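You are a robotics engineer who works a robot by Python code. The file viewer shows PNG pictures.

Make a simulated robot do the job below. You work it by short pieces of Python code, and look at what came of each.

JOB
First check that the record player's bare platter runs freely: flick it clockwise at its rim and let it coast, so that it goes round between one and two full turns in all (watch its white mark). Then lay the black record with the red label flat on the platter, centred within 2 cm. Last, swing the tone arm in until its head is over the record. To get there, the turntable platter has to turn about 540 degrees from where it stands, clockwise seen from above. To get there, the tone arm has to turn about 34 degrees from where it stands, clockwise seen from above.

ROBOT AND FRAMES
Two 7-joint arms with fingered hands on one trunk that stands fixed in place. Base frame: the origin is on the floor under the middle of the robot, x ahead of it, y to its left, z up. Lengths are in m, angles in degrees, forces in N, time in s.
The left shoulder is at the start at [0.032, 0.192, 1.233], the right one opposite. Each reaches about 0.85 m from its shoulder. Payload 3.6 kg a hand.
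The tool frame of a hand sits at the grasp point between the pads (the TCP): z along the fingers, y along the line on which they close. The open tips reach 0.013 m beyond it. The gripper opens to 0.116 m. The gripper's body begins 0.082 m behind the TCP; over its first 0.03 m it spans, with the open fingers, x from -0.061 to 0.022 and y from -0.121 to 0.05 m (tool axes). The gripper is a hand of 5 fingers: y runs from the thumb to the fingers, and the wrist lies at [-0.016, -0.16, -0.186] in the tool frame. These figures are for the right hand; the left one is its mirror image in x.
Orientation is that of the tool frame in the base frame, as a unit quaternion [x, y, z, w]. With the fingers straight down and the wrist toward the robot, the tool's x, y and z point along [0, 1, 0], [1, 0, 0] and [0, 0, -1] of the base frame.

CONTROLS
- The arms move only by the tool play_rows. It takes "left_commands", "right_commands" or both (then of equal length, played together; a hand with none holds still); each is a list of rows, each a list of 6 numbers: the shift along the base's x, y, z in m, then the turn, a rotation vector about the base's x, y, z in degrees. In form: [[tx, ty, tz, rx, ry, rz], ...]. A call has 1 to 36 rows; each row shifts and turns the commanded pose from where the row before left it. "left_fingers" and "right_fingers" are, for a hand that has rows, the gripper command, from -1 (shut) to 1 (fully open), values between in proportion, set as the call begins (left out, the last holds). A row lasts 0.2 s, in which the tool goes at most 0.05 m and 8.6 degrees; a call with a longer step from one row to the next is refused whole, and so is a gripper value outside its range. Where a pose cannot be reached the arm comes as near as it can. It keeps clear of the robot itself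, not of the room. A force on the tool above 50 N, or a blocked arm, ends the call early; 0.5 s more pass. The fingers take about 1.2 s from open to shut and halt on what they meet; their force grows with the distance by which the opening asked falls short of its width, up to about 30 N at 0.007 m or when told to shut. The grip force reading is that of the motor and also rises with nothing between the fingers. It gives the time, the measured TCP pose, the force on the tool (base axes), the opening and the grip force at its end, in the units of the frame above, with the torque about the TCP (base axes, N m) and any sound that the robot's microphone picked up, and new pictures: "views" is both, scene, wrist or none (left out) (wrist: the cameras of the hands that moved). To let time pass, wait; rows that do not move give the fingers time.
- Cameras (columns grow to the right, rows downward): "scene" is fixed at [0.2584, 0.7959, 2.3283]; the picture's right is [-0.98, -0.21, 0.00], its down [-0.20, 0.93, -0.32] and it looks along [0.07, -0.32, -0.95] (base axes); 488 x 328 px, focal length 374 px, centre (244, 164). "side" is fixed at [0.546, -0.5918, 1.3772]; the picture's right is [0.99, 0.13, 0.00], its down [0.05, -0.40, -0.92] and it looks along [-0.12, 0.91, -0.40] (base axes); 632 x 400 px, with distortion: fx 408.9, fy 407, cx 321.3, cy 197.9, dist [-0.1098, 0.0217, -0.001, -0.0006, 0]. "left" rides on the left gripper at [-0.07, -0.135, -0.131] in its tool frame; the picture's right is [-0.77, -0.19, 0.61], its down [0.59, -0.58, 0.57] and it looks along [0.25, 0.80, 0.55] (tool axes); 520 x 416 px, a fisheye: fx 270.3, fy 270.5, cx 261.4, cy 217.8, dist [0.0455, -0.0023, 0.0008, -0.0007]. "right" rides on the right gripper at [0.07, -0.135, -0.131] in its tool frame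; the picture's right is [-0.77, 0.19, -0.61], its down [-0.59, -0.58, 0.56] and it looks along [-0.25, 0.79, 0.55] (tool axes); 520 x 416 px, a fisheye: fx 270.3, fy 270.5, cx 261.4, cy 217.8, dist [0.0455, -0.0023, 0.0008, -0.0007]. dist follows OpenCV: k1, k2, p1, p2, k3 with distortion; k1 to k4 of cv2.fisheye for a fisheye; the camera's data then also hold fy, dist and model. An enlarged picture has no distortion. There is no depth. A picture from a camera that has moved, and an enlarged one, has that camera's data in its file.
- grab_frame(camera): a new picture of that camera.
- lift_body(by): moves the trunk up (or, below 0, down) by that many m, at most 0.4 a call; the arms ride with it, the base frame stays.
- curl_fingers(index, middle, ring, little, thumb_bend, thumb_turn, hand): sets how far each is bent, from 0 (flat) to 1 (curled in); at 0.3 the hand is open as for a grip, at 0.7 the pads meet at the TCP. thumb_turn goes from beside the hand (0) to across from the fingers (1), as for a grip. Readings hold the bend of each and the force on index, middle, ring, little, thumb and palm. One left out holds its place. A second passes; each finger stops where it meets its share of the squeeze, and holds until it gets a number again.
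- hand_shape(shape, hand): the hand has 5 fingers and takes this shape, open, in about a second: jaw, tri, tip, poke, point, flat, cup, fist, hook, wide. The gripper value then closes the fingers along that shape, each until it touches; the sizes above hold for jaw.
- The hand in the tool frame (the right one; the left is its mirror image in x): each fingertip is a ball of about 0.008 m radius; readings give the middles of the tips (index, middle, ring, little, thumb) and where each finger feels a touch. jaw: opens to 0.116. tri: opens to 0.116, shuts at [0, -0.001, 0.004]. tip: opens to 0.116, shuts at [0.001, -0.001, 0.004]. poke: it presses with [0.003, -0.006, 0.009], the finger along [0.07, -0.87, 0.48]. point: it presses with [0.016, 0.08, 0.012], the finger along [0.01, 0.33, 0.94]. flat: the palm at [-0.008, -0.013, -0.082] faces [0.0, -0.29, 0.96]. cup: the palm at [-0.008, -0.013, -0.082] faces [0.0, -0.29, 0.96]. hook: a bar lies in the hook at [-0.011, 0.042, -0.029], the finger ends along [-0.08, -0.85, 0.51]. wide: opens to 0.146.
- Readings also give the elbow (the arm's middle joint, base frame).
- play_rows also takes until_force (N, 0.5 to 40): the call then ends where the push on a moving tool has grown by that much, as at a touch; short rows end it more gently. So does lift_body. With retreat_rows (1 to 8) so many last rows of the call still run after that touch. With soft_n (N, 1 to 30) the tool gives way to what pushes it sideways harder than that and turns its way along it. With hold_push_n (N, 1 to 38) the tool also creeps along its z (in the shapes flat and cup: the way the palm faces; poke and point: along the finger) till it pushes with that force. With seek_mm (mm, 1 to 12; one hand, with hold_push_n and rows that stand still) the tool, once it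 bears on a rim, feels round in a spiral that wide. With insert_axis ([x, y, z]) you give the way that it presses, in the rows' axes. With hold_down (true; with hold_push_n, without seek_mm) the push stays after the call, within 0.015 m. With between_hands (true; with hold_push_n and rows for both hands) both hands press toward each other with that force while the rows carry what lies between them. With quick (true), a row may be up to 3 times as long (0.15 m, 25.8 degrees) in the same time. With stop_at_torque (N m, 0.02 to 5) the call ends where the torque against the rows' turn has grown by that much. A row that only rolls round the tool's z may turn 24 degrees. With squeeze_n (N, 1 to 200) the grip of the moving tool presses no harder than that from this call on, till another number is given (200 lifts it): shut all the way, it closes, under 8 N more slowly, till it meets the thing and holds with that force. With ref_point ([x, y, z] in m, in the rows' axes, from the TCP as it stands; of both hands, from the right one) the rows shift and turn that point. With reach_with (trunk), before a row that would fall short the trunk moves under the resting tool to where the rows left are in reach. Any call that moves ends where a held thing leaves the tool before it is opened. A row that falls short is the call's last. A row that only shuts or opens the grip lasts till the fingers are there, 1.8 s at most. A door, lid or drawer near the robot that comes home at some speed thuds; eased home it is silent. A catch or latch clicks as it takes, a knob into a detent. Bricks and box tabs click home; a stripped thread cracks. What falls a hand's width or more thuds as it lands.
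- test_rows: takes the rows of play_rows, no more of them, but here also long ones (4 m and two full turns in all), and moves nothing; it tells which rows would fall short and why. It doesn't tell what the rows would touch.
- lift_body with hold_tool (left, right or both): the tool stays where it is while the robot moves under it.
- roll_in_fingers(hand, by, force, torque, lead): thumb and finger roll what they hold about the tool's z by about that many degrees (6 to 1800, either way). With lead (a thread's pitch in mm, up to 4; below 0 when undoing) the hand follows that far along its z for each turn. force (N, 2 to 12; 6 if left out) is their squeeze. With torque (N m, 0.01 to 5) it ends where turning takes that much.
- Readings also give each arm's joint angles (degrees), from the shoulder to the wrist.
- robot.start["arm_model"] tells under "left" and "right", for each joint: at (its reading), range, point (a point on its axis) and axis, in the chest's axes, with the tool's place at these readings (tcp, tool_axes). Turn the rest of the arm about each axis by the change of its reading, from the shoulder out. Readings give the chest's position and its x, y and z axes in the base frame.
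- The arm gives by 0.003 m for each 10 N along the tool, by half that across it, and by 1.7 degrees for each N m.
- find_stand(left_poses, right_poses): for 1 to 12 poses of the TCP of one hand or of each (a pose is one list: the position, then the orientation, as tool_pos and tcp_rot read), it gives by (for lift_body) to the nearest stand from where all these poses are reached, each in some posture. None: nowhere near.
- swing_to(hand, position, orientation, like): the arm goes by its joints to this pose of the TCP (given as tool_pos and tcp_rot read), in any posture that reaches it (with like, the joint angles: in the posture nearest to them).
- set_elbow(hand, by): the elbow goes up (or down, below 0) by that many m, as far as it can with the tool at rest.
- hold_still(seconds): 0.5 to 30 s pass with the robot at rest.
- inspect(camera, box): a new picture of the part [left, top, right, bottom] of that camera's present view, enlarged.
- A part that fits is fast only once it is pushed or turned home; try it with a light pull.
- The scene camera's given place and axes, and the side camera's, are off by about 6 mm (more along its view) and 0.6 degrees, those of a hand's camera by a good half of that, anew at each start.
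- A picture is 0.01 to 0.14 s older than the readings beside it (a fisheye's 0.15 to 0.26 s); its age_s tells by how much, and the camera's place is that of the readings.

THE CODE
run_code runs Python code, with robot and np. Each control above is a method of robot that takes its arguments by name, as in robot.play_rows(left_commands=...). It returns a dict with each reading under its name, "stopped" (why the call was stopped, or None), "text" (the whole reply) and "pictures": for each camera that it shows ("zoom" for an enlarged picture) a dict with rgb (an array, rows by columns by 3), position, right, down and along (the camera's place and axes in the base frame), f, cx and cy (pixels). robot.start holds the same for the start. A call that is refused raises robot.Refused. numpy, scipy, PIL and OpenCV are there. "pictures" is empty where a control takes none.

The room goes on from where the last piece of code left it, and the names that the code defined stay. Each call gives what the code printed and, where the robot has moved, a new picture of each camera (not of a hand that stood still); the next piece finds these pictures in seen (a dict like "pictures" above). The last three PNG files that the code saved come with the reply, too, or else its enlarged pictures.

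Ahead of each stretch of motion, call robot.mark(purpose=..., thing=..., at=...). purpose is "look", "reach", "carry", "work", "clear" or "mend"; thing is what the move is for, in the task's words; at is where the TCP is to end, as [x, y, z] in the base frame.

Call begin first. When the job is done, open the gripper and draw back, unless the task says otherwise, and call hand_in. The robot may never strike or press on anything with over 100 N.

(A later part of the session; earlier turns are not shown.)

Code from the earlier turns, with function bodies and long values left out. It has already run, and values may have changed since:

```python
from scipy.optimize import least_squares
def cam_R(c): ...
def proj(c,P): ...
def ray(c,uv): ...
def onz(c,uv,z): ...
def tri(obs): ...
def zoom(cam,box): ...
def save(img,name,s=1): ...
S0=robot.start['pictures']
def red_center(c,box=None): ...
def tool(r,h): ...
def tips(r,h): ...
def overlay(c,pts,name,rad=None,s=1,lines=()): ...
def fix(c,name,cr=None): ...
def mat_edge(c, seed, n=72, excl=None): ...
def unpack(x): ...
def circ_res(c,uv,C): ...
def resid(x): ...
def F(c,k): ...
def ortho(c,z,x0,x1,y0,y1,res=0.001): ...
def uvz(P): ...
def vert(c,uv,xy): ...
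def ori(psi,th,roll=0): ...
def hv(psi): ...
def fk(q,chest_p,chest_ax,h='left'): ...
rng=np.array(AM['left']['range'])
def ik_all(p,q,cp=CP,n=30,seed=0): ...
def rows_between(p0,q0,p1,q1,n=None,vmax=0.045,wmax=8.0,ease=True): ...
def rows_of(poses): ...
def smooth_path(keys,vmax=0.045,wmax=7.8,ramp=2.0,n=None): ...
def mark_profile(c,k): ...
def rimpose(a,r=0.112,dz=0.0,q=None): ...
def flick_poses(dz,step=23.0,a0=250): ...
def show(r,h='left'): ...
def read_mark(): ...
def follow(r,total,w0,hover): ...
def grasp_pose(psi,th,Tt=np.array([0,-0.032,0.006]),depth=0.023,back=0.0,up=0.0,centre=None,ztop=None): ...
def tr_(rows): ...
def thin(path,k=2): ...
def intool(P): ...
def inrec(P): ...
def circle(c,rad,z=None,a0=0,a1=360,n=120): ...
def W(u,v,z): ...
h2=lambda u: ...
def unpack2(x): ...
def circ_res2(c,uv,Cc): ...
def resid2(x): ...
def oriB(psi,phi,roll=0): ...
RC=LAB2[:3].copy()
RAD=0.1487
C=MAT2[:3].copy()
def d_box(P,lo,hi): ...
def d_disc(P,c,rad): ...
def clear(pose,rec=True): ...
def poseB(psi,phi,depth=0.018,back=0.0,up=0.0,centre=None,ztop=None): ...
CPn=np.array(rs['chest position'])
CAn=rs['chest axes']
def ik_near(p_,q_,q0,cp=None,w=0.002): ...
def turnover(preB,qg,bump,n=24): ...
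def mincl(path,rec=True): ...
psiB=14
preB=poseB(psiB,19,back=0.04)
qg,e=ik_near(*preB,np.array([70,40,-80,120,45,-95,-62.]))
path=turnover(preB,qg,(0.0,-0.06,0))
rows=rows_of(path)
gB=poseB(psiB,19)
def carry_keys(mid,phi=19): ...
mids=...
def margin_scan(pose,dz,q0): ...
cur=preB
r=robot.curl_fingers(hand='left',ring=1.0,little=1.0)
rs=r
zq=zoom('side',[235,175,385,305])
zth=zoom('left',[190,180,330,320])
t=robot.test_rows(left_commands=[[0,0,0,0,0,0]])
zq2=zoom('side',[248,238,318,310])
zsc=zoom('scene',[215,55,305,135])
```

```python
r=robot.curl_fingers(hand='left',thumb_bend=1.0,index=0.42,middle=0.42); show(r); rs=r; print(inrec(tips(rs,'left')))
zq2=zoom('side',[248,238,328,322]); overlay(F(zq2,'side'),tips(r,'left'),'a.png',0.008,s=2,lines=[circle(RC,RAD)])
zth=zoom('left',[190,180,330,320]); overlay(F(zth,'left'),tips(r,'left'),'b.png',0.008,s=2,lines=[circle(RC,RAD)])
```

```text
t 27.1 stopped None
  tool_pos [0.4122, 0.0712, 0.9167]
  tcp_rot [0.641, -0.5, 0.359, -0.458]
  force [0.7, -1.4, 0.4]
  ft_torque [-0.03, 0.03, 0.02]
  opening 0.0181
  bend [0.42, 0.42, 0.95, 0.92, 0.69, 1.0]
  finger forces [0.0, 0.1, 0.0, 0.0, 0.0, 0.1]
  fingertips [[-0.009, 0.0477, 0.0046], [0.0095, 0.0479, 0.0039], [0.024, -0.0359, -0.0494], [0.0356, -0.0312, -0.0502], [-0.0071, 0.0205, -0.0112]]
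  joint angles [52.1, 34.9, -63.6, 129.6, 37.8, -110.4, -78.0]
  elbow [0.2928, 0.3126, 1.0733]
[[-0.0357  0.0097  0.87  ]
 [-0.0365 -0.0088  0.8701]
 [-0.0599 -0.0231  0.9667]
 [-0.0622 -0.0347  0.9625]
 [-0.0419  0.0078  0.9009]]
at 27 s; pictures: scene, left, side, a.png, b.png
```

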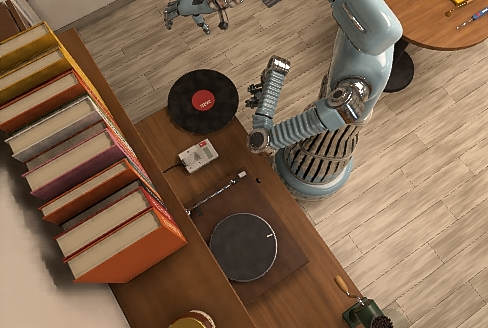

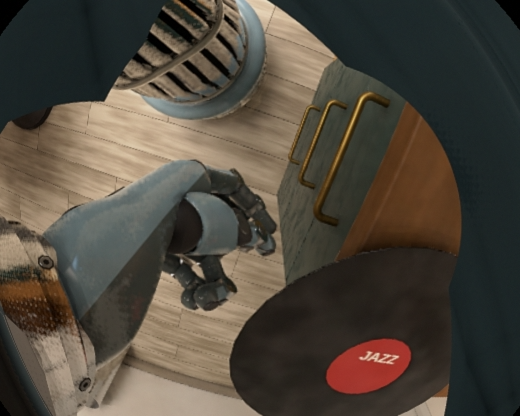

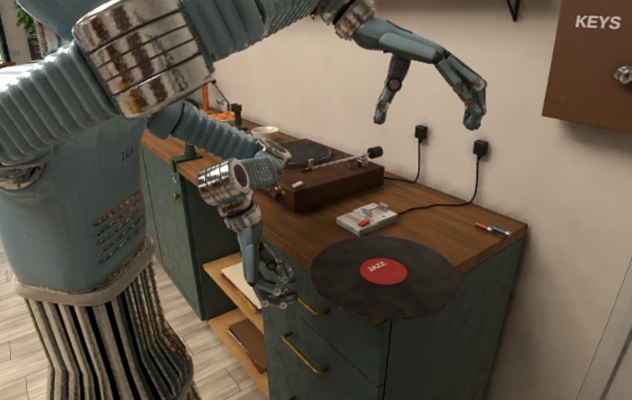

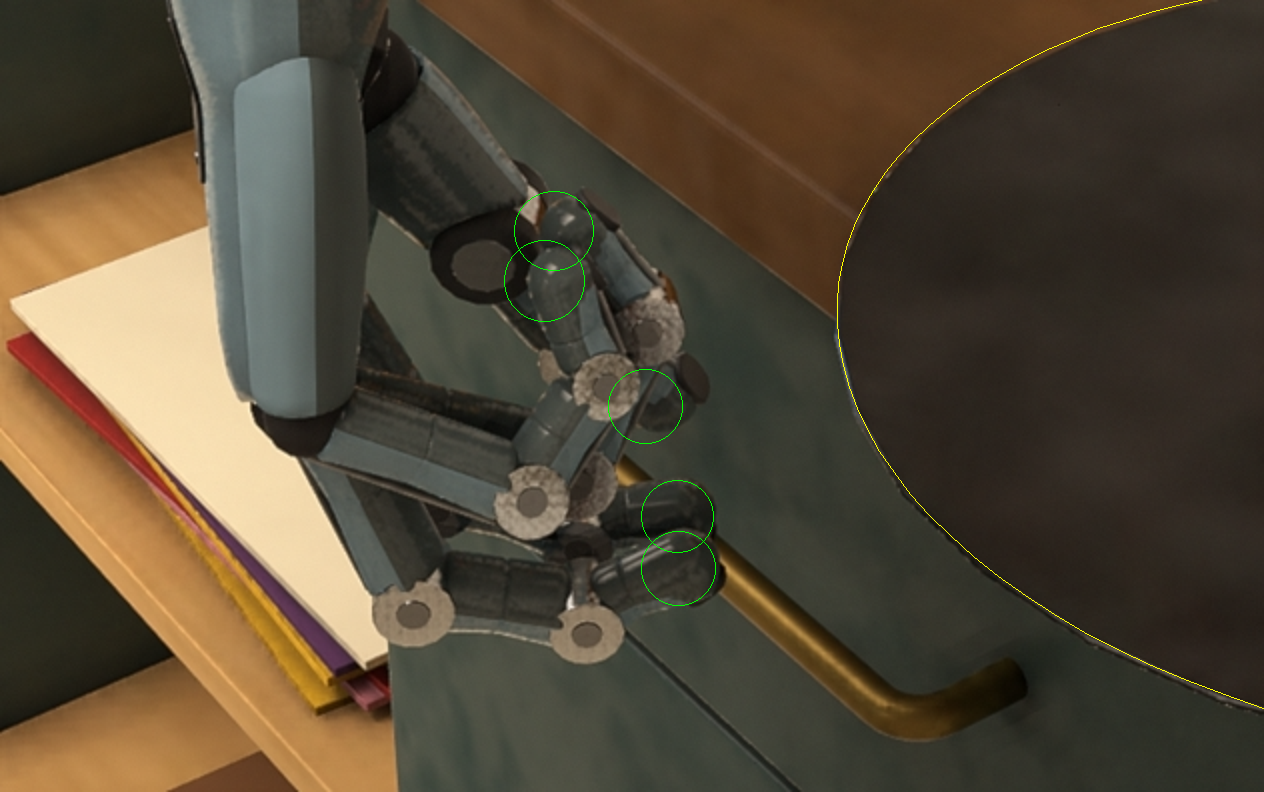

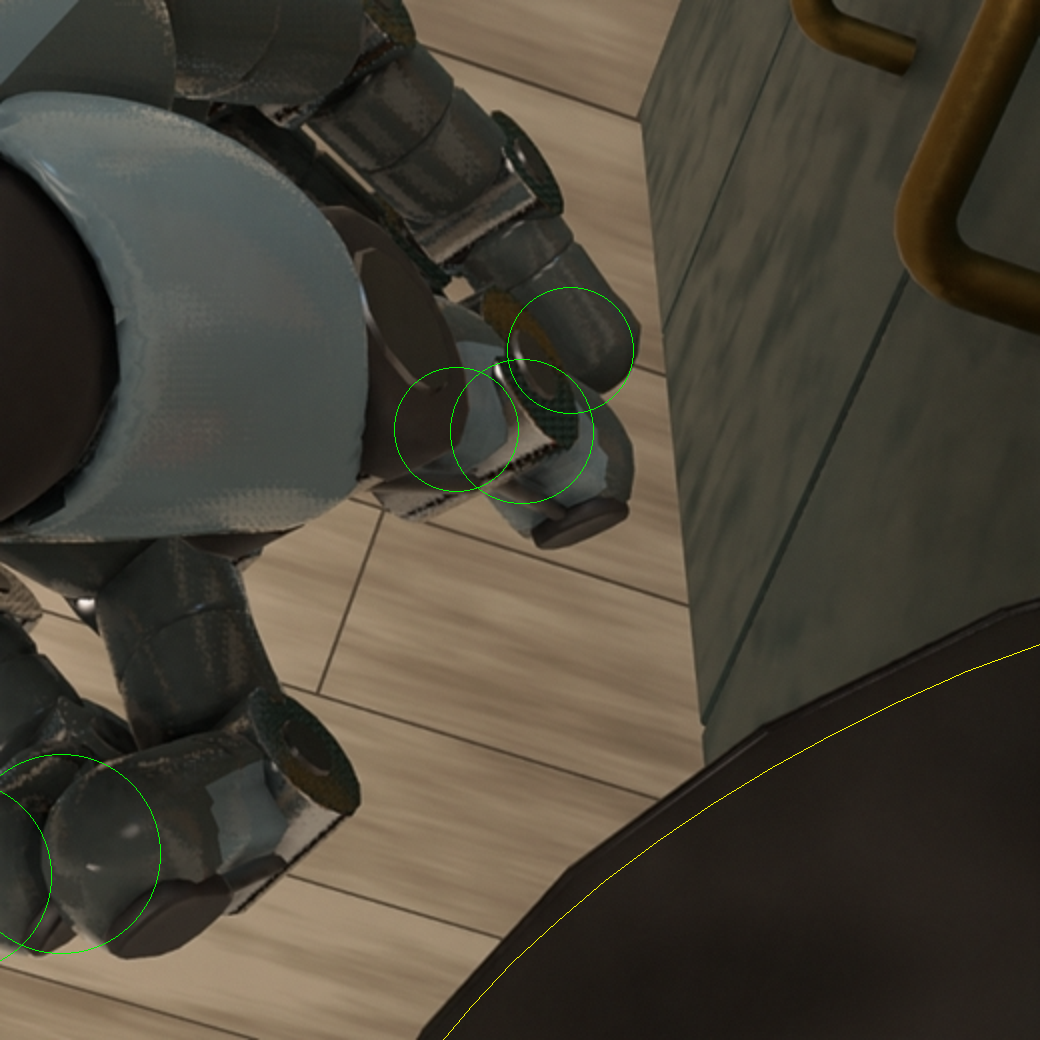

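```python
r=robot.curl_fingers(hand='left',thumb_bend=0.79); show(r); rs=r; print(inrec(tips(rs,'left')))
zq2=zoom('side',[248,238,328,322]); overlay(F(zq2,'side'),tips(r,'left'),'a.png',0.008,s=2,lines=[circle(RC,RAD)])
zth=zoom('left',[190,180,330,320]); overlay(F(zth,'left'),tips(r,'left'),'b.png',0.008,s=2,lines=[circle(RC,RAD)])
```

```text
t 28.4 stopped None
  tool_pos [0.4122, 0.0712, 0.9166]
  tcp_rot [0.642, -0.5, 0.358, -0.458]
  force [0.7, -0.6, -1.0]
  ft_torque [0.03, 0.02, 0.0]
  opening 0.0229
  bend [0.42, 0.42, 1.0, 1.0, 0.7, 1.0]
  finger forces [0.0, 0.1, 0.1, 0.0, 0.1, 0.0]
  fingertips [[-0.009, 0.0477, 0.0046], [0.0095, 0.0479, 0.0039], [0.0252, -0.0327, -0.0603], [0.0363, -0.0316, -0.0656], [-0.0055, 0.0122, -0.006]]
  joint angles [52.1, 34.9, -63.6, 129.5, 37.8, -110.4, -78.0]
  elbow [0.2928, 0.3126, 1.0733]
[[-0.0358  0.0097  0.87  ]
 [-0.0365 -0.0088  0.87  ]
 [-0.0711 -0.0244  0.9671]
 [-0.0765 -0.0355  0.9678]
 [-0.0344  0.0062  0.907 ]]
at 28 s; pictures: scene, left, side, a.png, b.png
```

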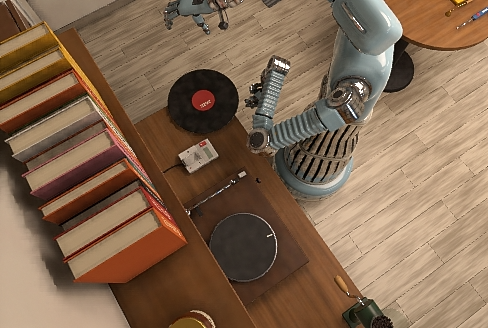

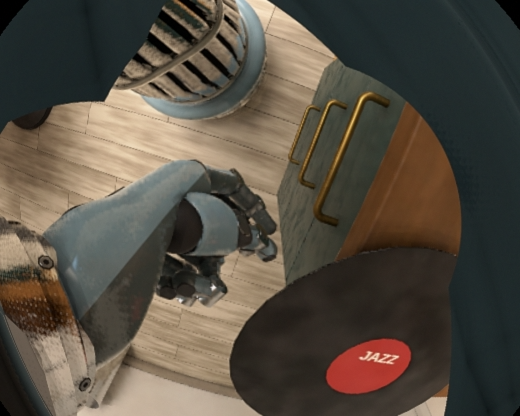

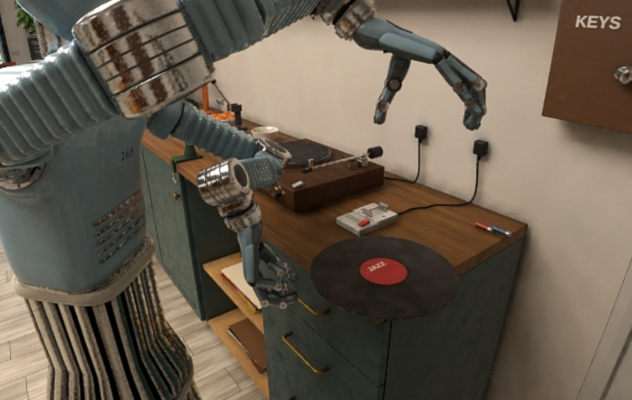

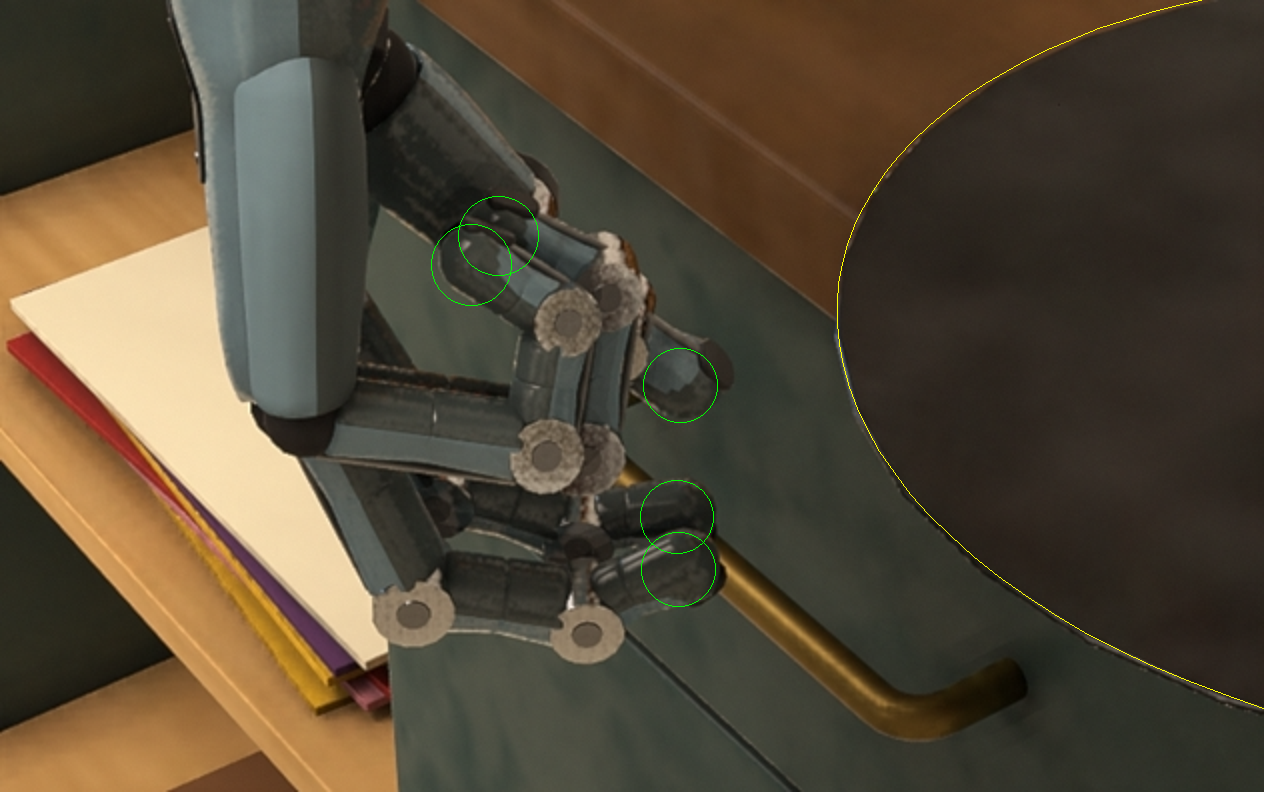

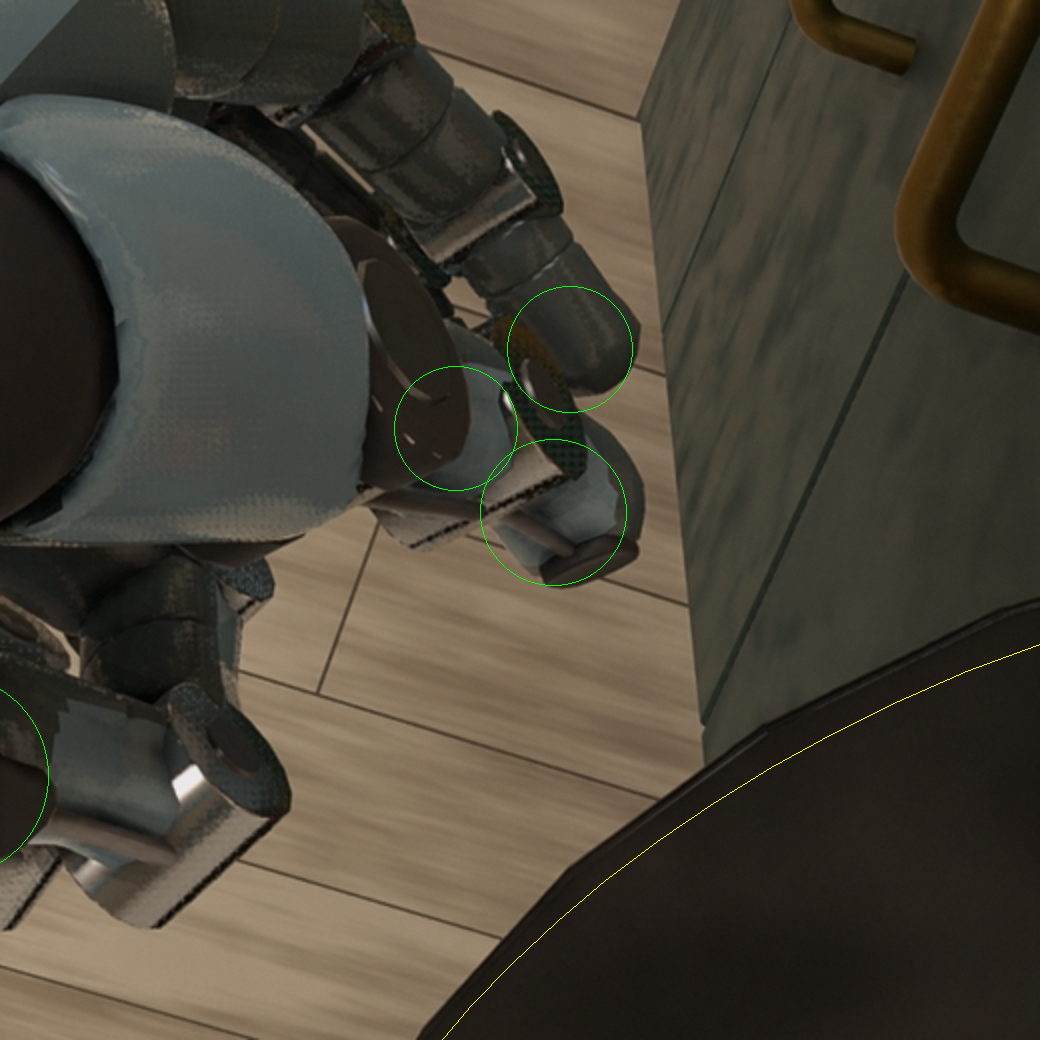

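```python
TT=np.array([-0.0075,0.0225,-0.0125])
def poseT(psi_r,head,phi,depth=0.0095,up=0.0,centre=None,ztop=None,back=0.0):
    c=RC if centre is None else centre; q=oriB(head,phi)
    t=c-(RAD-depth+back)*hv(psi_r); t[2]=(c[2] if ztop is None else ztop)+0.008+up
    return t-q.apply(TT),q
ft=np.array(rs['left_fingertips'])
for head,phi in ((18,16),(18,12),(22,14)):
    gB=poseT(10,head,phi); m1=poseT(10,head,phi,back=0.028,up=-0.001)
    path=smooth_path([cur,m1,gB],vmax=0.016,ramp=1.0); rows=rows_of(path)
    ck=[gB,(gB[0]+[0,0.005,0.07],gB[1]),(np.array([0.47,0.28,1.10]),oriB(28,phi)),(np.array([0.36,0.48,1.11]),oriB(42,phi)),poseT(44.5,52,phi,centre=C,ztop=0.9916,up=0.07),poseT(44.5,52,phi,centre=C,ztop=0.9916,up=0.012),poseT(44.5,52,50,centre=C,ztop=0.9916,up=0.005,back=-0.01),poseT(44.5,52,50,centre=C,ztop=0.9916,up=0.005,back=0.04)]
    print(head,phi,len(rows),tr_(rows+rows_of(ck)))
head,phi=18,16; gB=poseT(10,head,phi); m1=poseT(10,head,phi,back=0.028,up=-0.001)
path=smooth_path([cur,m1,gB],vmax=0.016,ramp=1.0); rows=rows_of(path)
for p_,q_ in path:
    P=p_+q_.apply(ft); print(np.round(np.c_[RAD-np.linalg.norm(P[:,:2]-RC[:2],axis=1),P[:,2]][[0,1,4]].ravel(),4),np.round(uvz(P[0])[0,1],3))
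```

```text
18 16 5 every row is in reach
18 12 5 left hand would fall short: row 9, 10, 11 (row 9: joint 2 at its end (1 is at the shoulder); short by 0.064 m and 3.0 degrees; another posture of the arm reaches the last pose; with reach_with the robot looks for a place from which the rows are in reach)
22 14 5 left hand would fall short: row 9, 10 (row 9: joint 2 at its end (1 is at the shoulder); short by 0.059 m and 3.0 degrees; another posture of the arm reaches the last pose; with reach_with the robot looks for a place from which the rows are in reach)
[-0.0352  0.8709 -0.0359  0.871  -0.0335  0.9079] -0.338
[-0.0304  0.8796 -0.0306  0.8796 -0.0291  0.9166] -0.333
[-0.0207  0.8912 -0.0203  0.8912 -0.02    0.9282] -0.323
[-0.0066  0.8967 -0.0054  0.8967 -0.0064  0.9337] -0.31
[0.0086 0.8973 0.0096 0.8973 0.0087 0.9344] -0.298
[0.0187 0.8974 0.0196 0.8974 0.0188 0.9345] -0.29
at 28 s; pictures: scene, side
```

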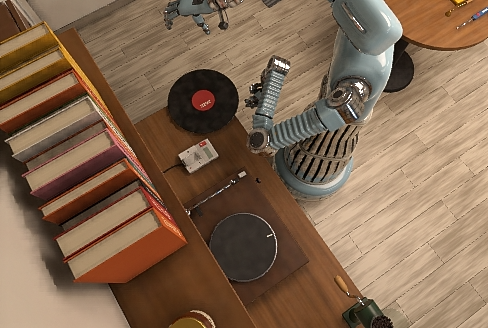

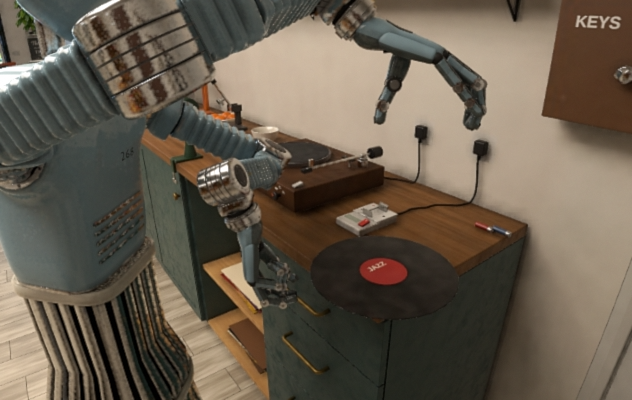

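```python
robot.mark(purpose='reach',thing='the black record with the red label, at its overhanging edge',at=[float(x) for x in gB[0]])
r=robot.play_rows(left_commands=rows); cur=gB; show(r); rs=r
def rel(r):
    P=tips(r,'left'); return np.round(np.c_[RAD-np.linalg.norm(P[:,:2]-RC[:2],axis=1),P[:,2]],4)
print(rel(r))
zq2=zoom('side',[270,225,350,305]); overlay(F(zq2,'side'),tips(r,'left'),'a.png',0.008,s=2,lines=[circle(RC,RAD)])
zth=zoom('left',[170,160,330,320]); overlay(F(zth,'left'),tips(r,'left'),'b.png',0.008,s=2,lines=[circle(RC,RAD)])
```

```text
t 30.0 stopped None
  tool_pos [0.4629, 0.0881, 0.9448]
  tcp_rot [0.645, -0.472, 0.355, -0.486]
  force [-1.0, 0.0, 0.3]
  ft_torque [0.02, -0.01, 0.0]
  opening 0.0283
  bend [0.42, 0.42, 1.0, 1.0, 0.7, 1.0]
  finger forces [0.1, 0.1, 0.0, 0.0, 0.0, 0.0]
  fingertips [[-0.009, 0.0477, 0.0046], [0.0095, 0.0479, 0.0039], [0.0252, -0.0327, -0.0603], [0.0363, -0.0316, -0.0656], [-0.0046, 0.0059, -0.0029]]
  joint angles [67.1, 41.6, -71.8, 123.7, 47.4, -100.2, -71.1]
  elbow [0.328, 0.3182, 1.1532]
[[ 0.0189  0.8977]
 [ 0.0199  0.8977]
 [-0.02    0.9929]
 [-0.0265  0.9933]
 [ 0.0238  0.9399]]
at 30 s; pictures: scene, left, side, a.png, b.png
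```

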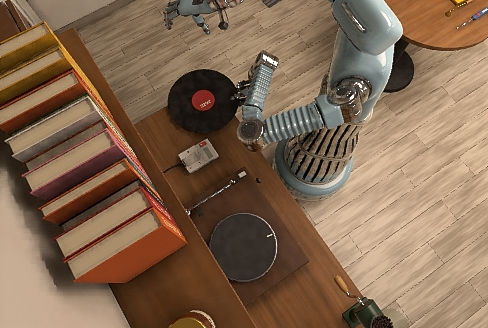

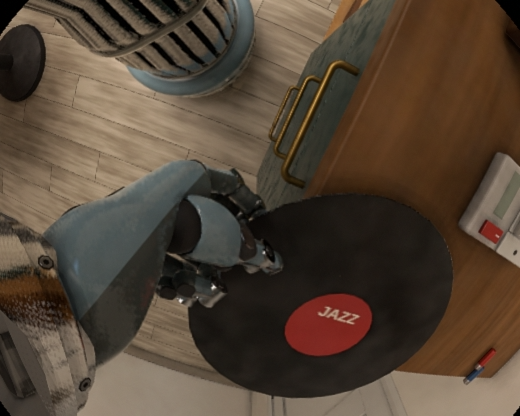

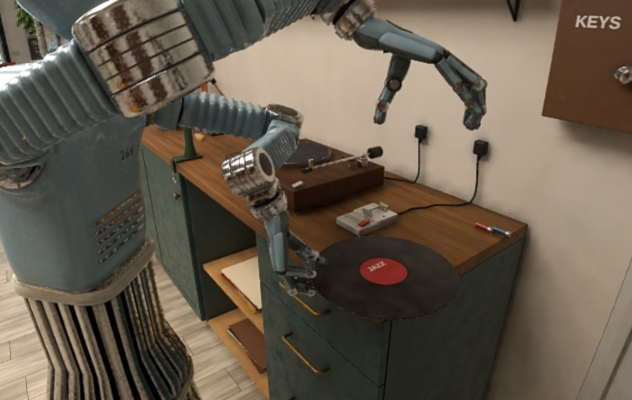

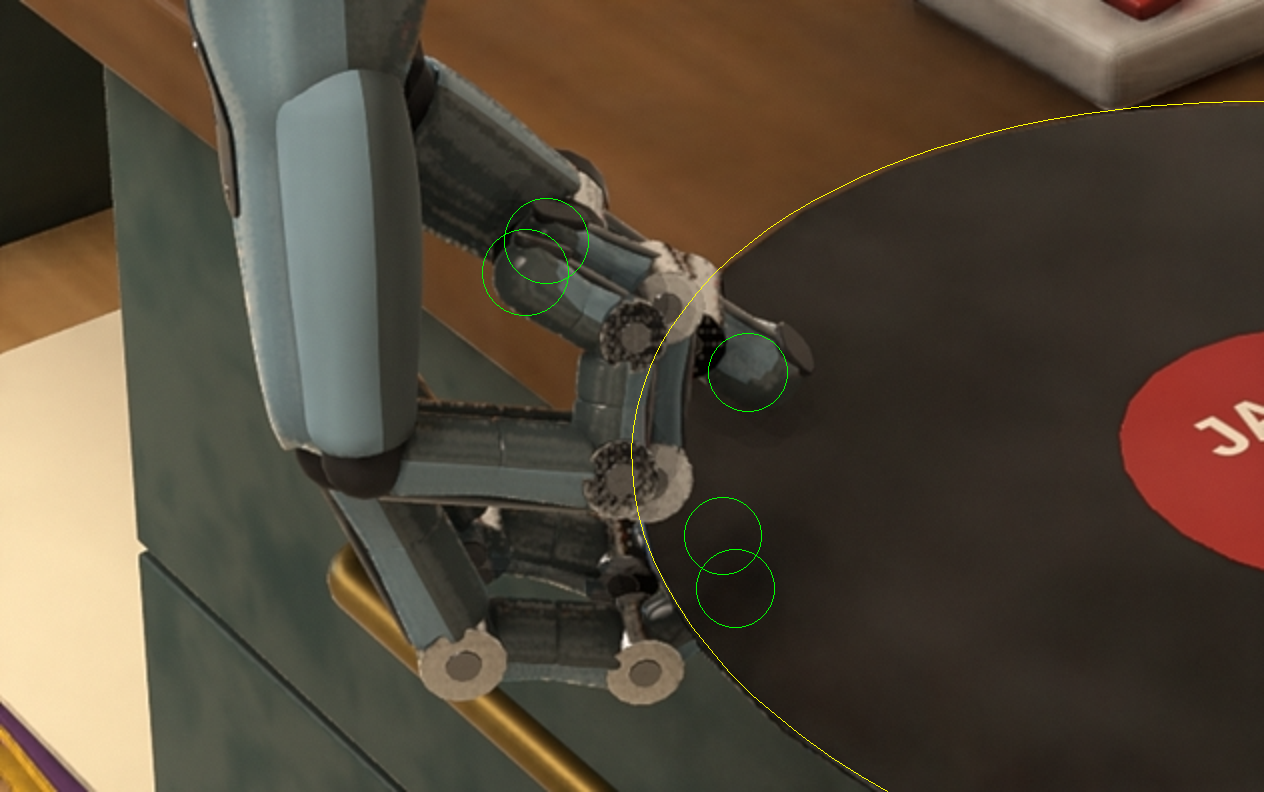

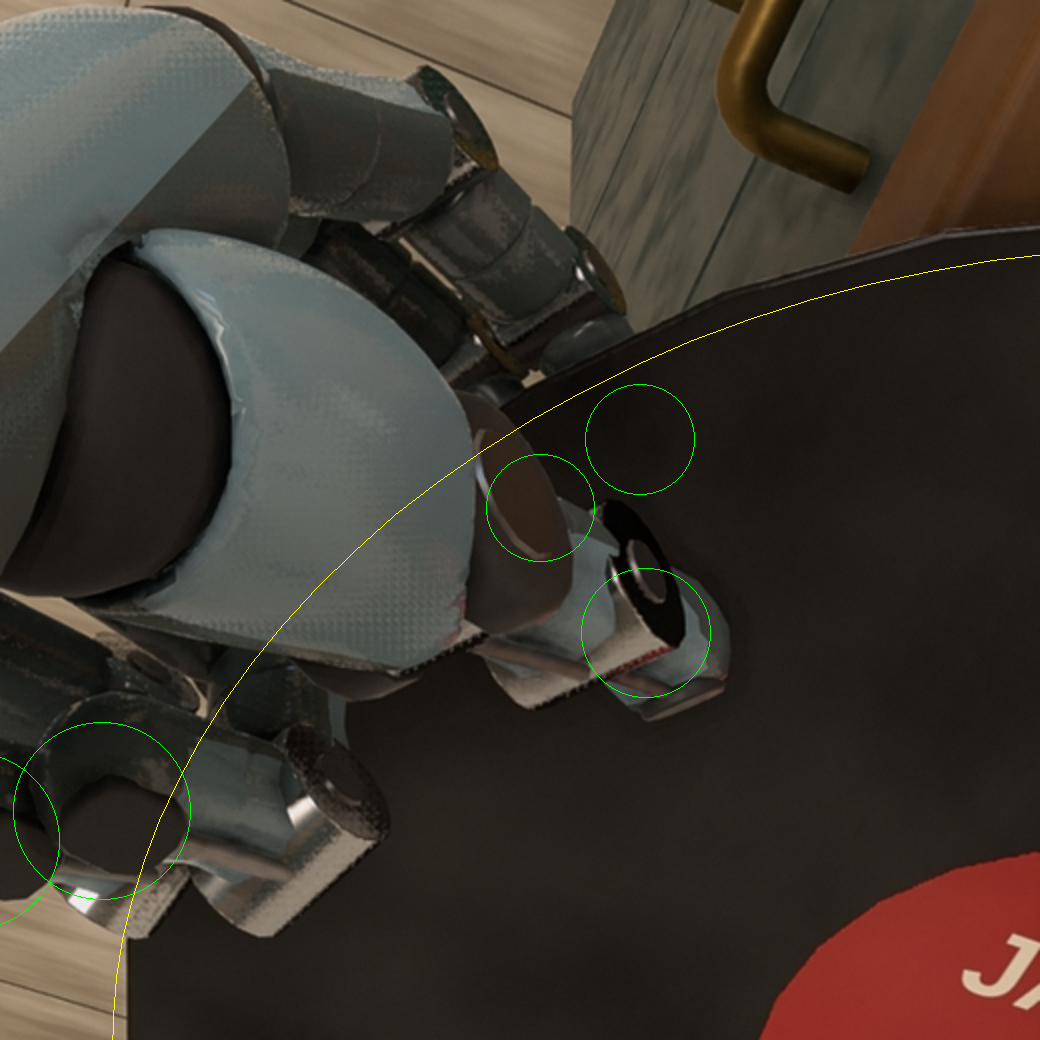

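```python
robot.mark(purpose='reach',thing='the black record with the red label: pinch its edge',at=[float(x) for x in gB[0]])
r=robot.curl_fingers(hand='left',thumb_bend=0.92,index=0.53,middle=0.51); show(r); rs=r; print(rel(r), r['left_gripper_force'])
zq2=zoom('side',[285,225,470,335]); overlay(F(zq2,'side'),tips(r,'left'),'a.png',0.008,s=2,lines=[circle(RC,RAD)])
```

```text
t 31.3 stopped None
  tool_pos [0.4626, 0.0881, 0.9448]
  tcp_rot [0.646, -0.471, 0.354, -0.486]
  force [-0.5, -1.4, -0.2]
  ft_torque [-0.06, 0.05, 0.01]
  opening 0.0046
  bend [0.54, 0.51, 1.0, 1.0, 0.89, 1.0]
  finger forces [3.3, 0.1, 0.1, 0.1, 2.4, 0.0]
  fingertips [[-0.0098, 0.03, 0.0047], [0.0091, 0.0351, 0.0044], [0.0252, -0.0327, -0.0603], [0.0363, -0.0316, -0.0656], [-0.0076, 0.0186, -0.012]]
  joint angles [67.1, 41.6, -71.7, 123.8, 47.5, -100.2, -71.2]
  elbow [0.328, 0.3182, 1.1532]
  left_touch [[-0.0089, 0.0241, 0.0024], None, None, None, [-0.0066, 0.026, -0.0097]]
[[ 0.0233  0.9147]
 [ 0.0236  0.9099]
 [-0.0201  0.9929]
 [-0.0266  0.9933]
 [ 0.0109  0.9303]] 2.9
at 31 s; pictures: scene, left, side, a.png
```

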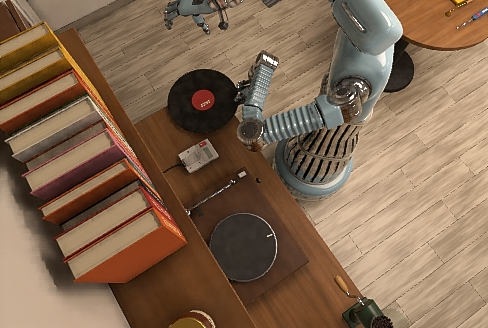

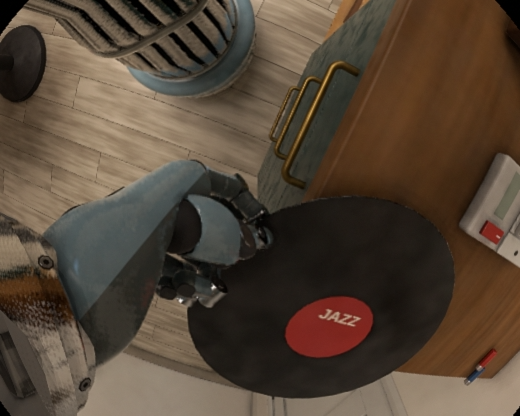

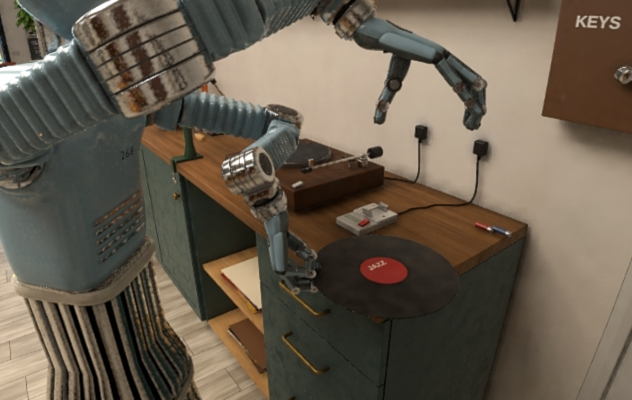

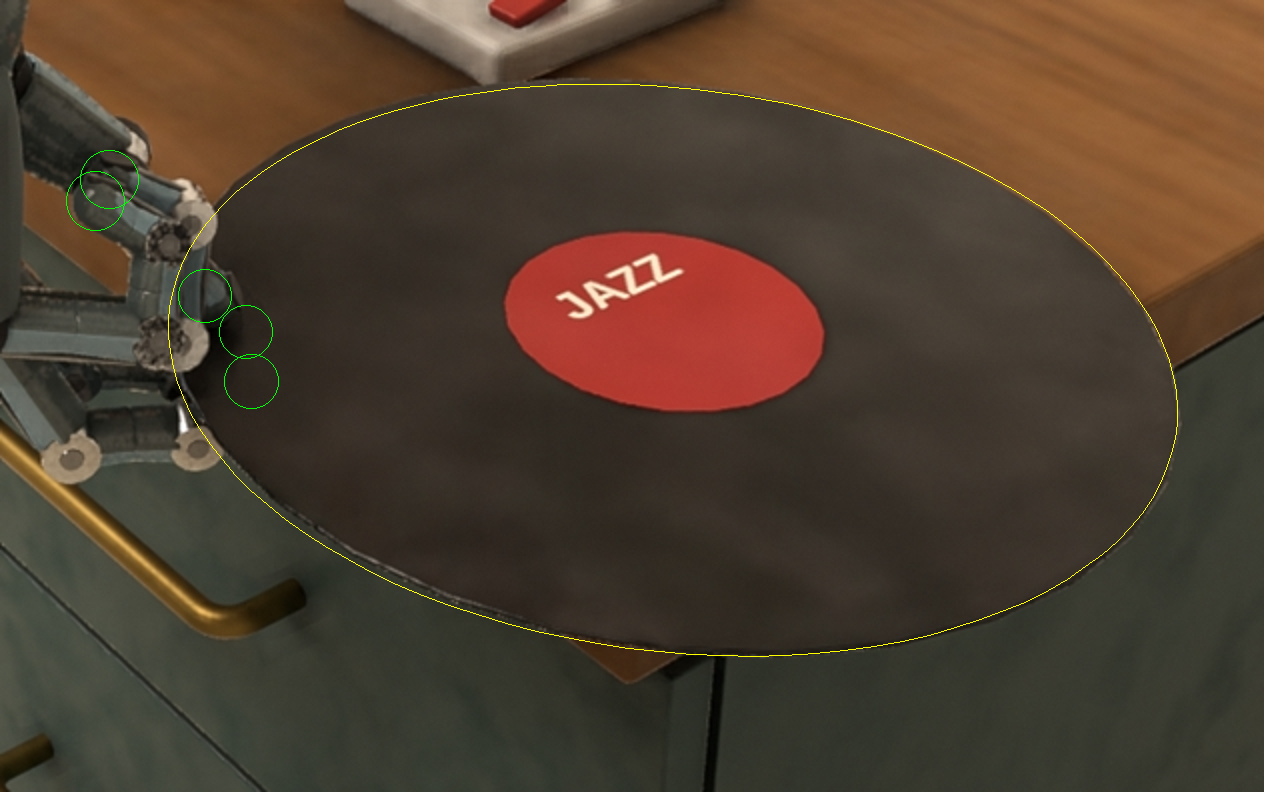

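```python
r=robot.curl_fingers(hand='left',thumb_bend=0.90,index=0.55,middle=0.56); show(r); rs=r; print(rel(r), r['left_gripper_force'],r.get('left_mean force'))
zq2=zoom('side',[285,200,470,335]); overlay(F(zq2,'side'),tips(r,'left'),'a.png',0.008,s=2,lines=[circle(RC,RAD)])
```

```text
t 32.6 stopped None
  tool_pos [0.4629, 0.0882, 0.945]
  tcp_rot [0.645, -0.472, 0.354, -0.486]
  force [-0.1, 0.0, 0.1]
  ft_torque [-0.02, 0.0, 0.01]
  opening 0.0073
  bend [0.53, 0.54, 1.0, 1.0, 0.66, 1.0]
  finger forces [0.0, 0.9, 0.0, 0.0, 0.4, 0.1]
  fingertips [[-0.0075, 0.0321, 0.0062], [0.0103, 0.0308, 0.005], [0.0252, -0.0327, -0.0603], [0.0363, -0.0316, -0.0656], [-0.0074, 0.0172, -0.011]]
  joint angles [67.1, 41.6, -71.7, 123.7, 47.5, -100.3, -71.2]
  elbow [0.328, 0.3182, 1.1532]
  left_touch [None, [0.0101, 0.0236, 0.0035], None, None, [-0.0075, 0.0254, -0.0095]]
[[ 0.0248  0.9125]
 [ 0.0257  0.914 ]
 [-0.0199  0.9931]
 [-0.0264  0.9935]
 [ 0.0126  0.9315]] 0.6 [0.14, -0.12, 0.0]
at 33 s; pictures: scene, side, a.png
```

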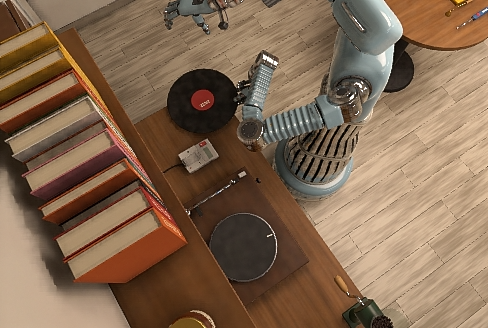

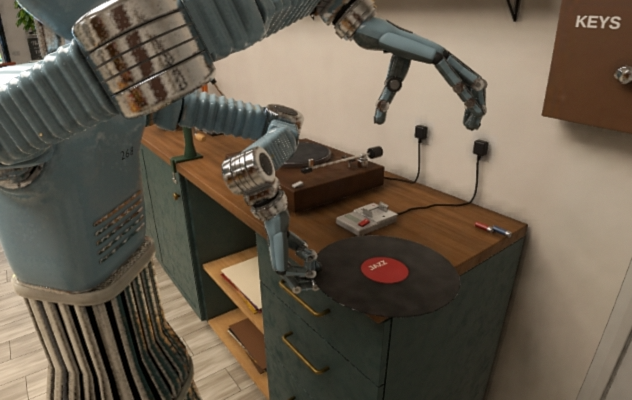

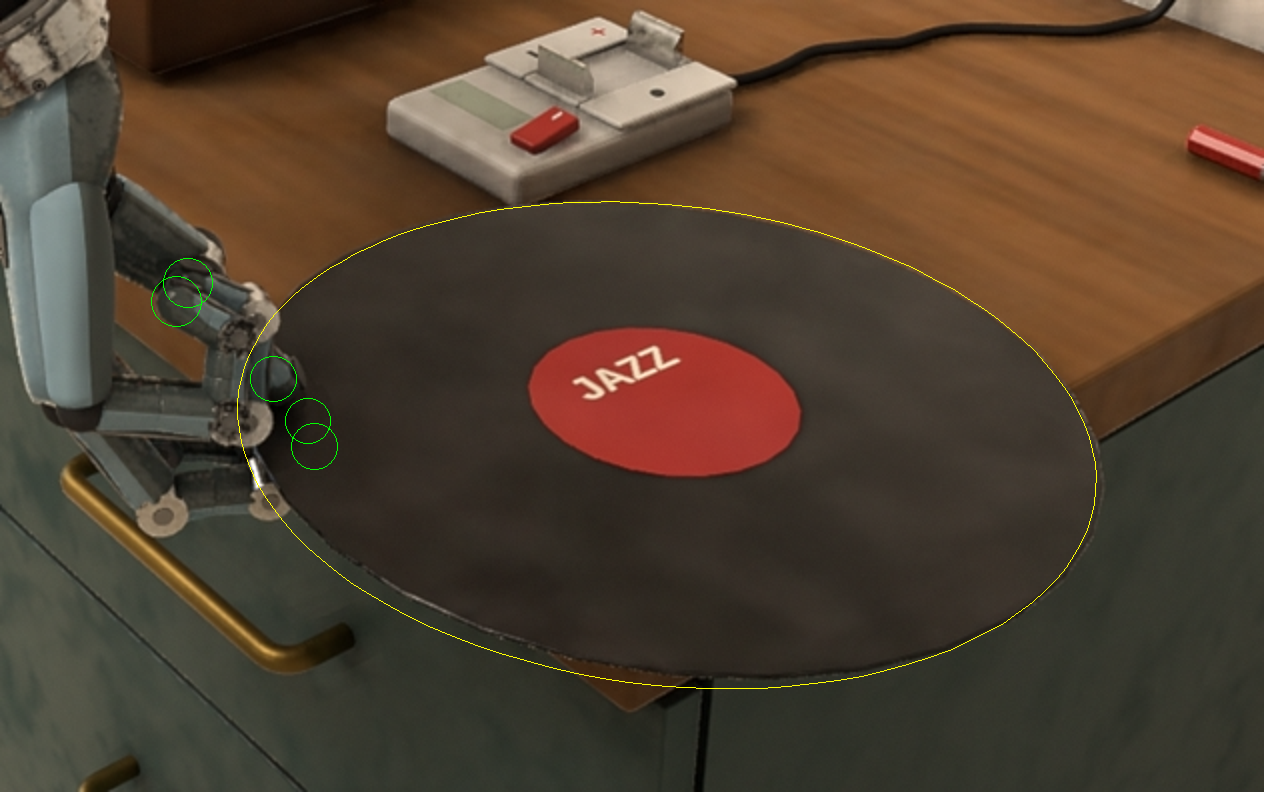

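```python
r=robot.curl_fingers(hand='left',thumb_bend=0.94,index=0.56,middle=0.565); show(r); rs=r; print(rel(r), r['left_gripper_force'],r.get('left_mean force'))
zq2=zoom('side',[285,180,470,335]); overlay(F(zq2,'side'),tips(r,'left'),'a.png',0.008,s=2,lines=[circle(RC,RAD)])
```

```text
t 33.8 stopped None
  tool_pos [0.4627, 0.0881, 0.9447]
  tcp_rot [0.646, -0.472, 0.354, -0.485]
  force [-0.5, 0.0, 0.1]
  ft_torque [-0.08, 0.16, -0.01]
  opening 0.0112
  bend [0.55, 0.58, 1.0, 1.0, 0.66, 1.0]
  finger forces [13.0, 4.8, 0.0, 0.0, 16.7, 0.0]
  fingertips [[-0.0081, 0.0287, 0.0041], [0.0104, 0.0253, 0.0045], [0.0252, -0.0327, -0.0603], [0.0363, -0.0316, -0.0656], [-0.0102, 0.031, -0.0222]]
  joint angles [67.1, 41.7, -71.6, 123.7, 47.7, -100.1, -71.3]
  elbow [0.328, 0.3182, 1.1532]
  left_touch [[-0.009, 0.0251, 0.0015], [0.0086, 0.0211, 0.0015], None, None, [-0.0045, 0.0337, -0.0124]]
[[ 0.0234  0.916 ]
 [ 0.0265  0.9191]
 [-0.02    0.9929]
 [-0.0265  0.9934]
 [-0.0025  0.9211]] 17.7 [0.17, -0.17, -0.2]
at 34 s; pictures: scene, left, side, a.png
```

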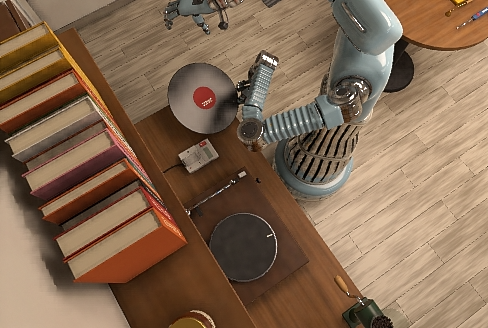

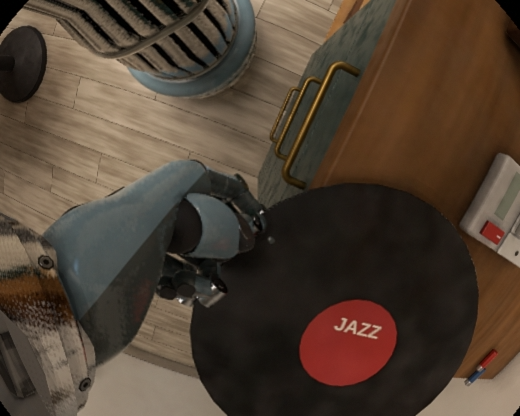

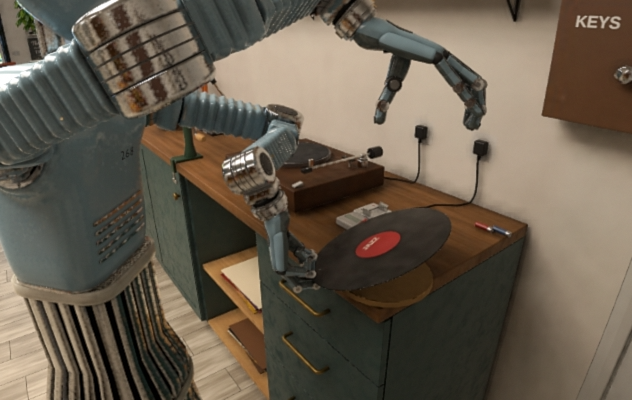

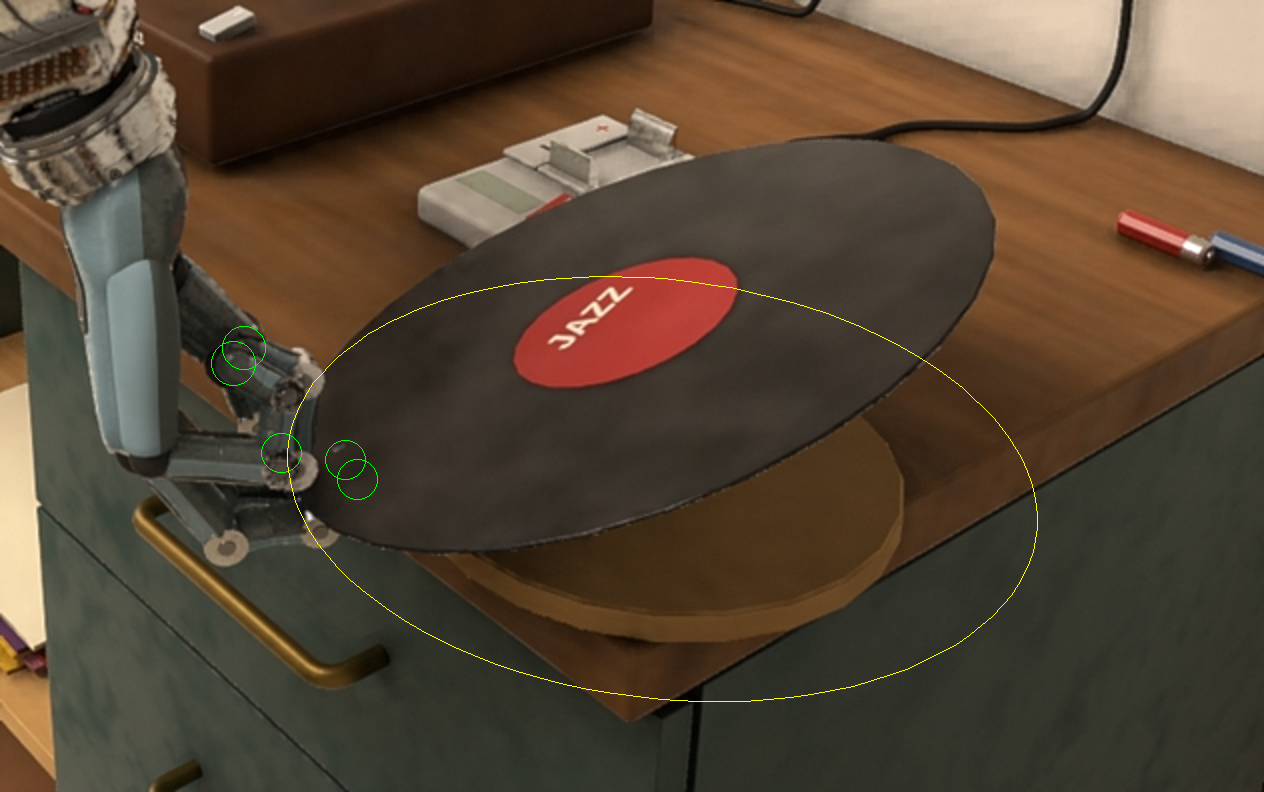

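```python
print(robot.test_rows(left_commands=[[0]*6])['text']); print(tips(rs,'left'))
def disc_pts(c,n,rad,m=721):
    n=n/np.linalg.norm(n); a=np.cross(n,[0,1,0]); a/=np.linalg.norm(a); b=np.cross(n,a); t=np.linspace(0,2*np.pi,m)
    return c+rad*(np.outer(np.cos(t),a)+np.outer(np.sin(t),b))
def curve_res(cam,uv,Pts):
    L=proj(cam,Pts); d=np.linalg.norm(L[None,:-1]-uv[:,None],axis=2); i=d.argmin(1); t=L[i+1]-L[i]; t/=np.linalg.norm(t,axis=1,keepdims=True); e=uv-L[i]
    return e[:,0]*t[:,1]-e[:,1]*t[:,0]
def label_contour(cam,cguess):
    u=proj(cam,cguess)[0]; rr=0.06*cam['f']/np.dot(cguess-cam['position'],cam['along'])
    return red_center(cam,box=[u[0]-rr,u[1]-rr,u[0]+rr,u[1]+rr])
def zoom_at(k,P,size):
    c=F(robot.grab_frame(camera=k)['pictures'][k] if k in('left','right') else S0[k],k); u=proj(c,P)[0]; s=size*c['f']/np.linalg.norm(P-c['position']); H,Wd=c['rgb'].shape[:2]
    return F(zoom(k,[int(max(0,u[0]-s)),int(max(0,u[1]-s*0.75)),int(min(Wd,u[0]+s)),int(min(H,u[1]+s*0.75))]),k)
def fit_record(cg,ng,cams=('side','scene','left'),extra=()):
    obs=[]
    for k in cams:
        c=zoom_at(k,cg,0.085)
        try: uv=label_contour(c,cg); obs.append((c,uv[::max(1,len(uv)//60)],0.0476,0.0004))
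        except Exception as e: print(k,'no label',e)
    obs+=list(extra)
    def f(x):
        n=np.array([x[3],x[4],1.0]); n/=np.linalg.norm(n)
        return np.concatenate([curve_res(c,uv,disc_pts(x[:3],n,rad))/c['f']*np.linalg.norm(x[:3]-c['position'])*1000 for c,uv,rad,_ in obs])
    s=least_squares(f,[*cg,ng[0]/ng[2],ng[1]/ng[2]],x_scale=[.01,.01,.01,.1,.1],loss='soft_l1',f_scale=0.7)
    n=np.array([s.x[3],s.x[4],1.0]); n/=np.linalg.norm(n); print('fit rms mm',np.sqrt(np.mean(s.fun**2)))
    return s.x[:3],n
rimobs=[(F(zq2,'side'),np.array([h2(u) for u in [(840,139),(930,154),(994,220),(940,345),(830,432),(700,498),(560,540),(440,552),(340,532),(400,300),(520,223),(660,168)]]),RAD,0)]
c1,n1=fit_record(np.array([0.575,0.112,0.97]),np.array([-0.35,0,0.93]),extra=rimobs)
p,q=tool(rs,'left'); print(c1,n1,'tilt',np.degrees(np.arccos(n1[2])),'in tool',intool(c1),q.inv().apply(n1))
for nm,X in list(zip(['index','middle','ring','little','thumb'],tips(rs,'left')))+[(f'touch{i}',p+q.apply(t)) for i,t in enumerate(rs['left_touch']) if t is not None]:
    d=X-c1; hgt=d@n1; print(nm,'depth',round(RAD-np.linalg.norm(d-hgt*n1),4),'above top',round(hgt,4))
zth=zoom('left',[200,170,300,270]); overlay(F(zth,'left'),tips(rs,'left'),'b.png',0.008,s=2,lines=[disc_pts(c1,n1,RAD)])
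overlay(F(zq2,'side'),tips(rs,'left'),'a.png',0.008,s=2,lines=[disc_pts(c1,n1,RAD)])
zq3=zoom('side',[285,255,335,300]); save(zq3['rgb'],'c.png',2)
```

```text
every row is in reach
left fingertips at the last pose, as now bent (base frame): [[0.455, 0.094, 0.916], [0.463, 0.077, 0.919], [0.423, 0.048, 0.992], [0.421, 0.035, 0.993], [0.431, 0.088, 0.921]]
[[0.4563 0.0946 0.916 ]
 [0.4632 0.0774 0.9191]
 [0.4239 0.0492 0.9929]
 [0.4222 0.037  0.9934]
 [0.431  0.0887 0.9211]]
fit rms mm 7.535592081395086
[0.5642 0.1275 0.9693] [-0.41    0.0478  0.9108] tilt 24.379281001722745 in tool [-0.0066 -0.0539  0.0975] [-0.1707 -0.7694 -0.6155]
index depth 0.0242 above top -0.0059
middle depth 0.0256 above top -0.0067
ring depth 0.0049 above top 0.0753
little depth -0.0035 above top 0.0758
thumb depth 0.0022 above top 0.0089
touch0 depth 0.0244 above top -0.0013
touch1 depth 0.0259 above top -0.0013
touch4 depth 0.0082 above top -0.0002
at 34 s; pictures: scene, side, b.png, a.png, c.png
```

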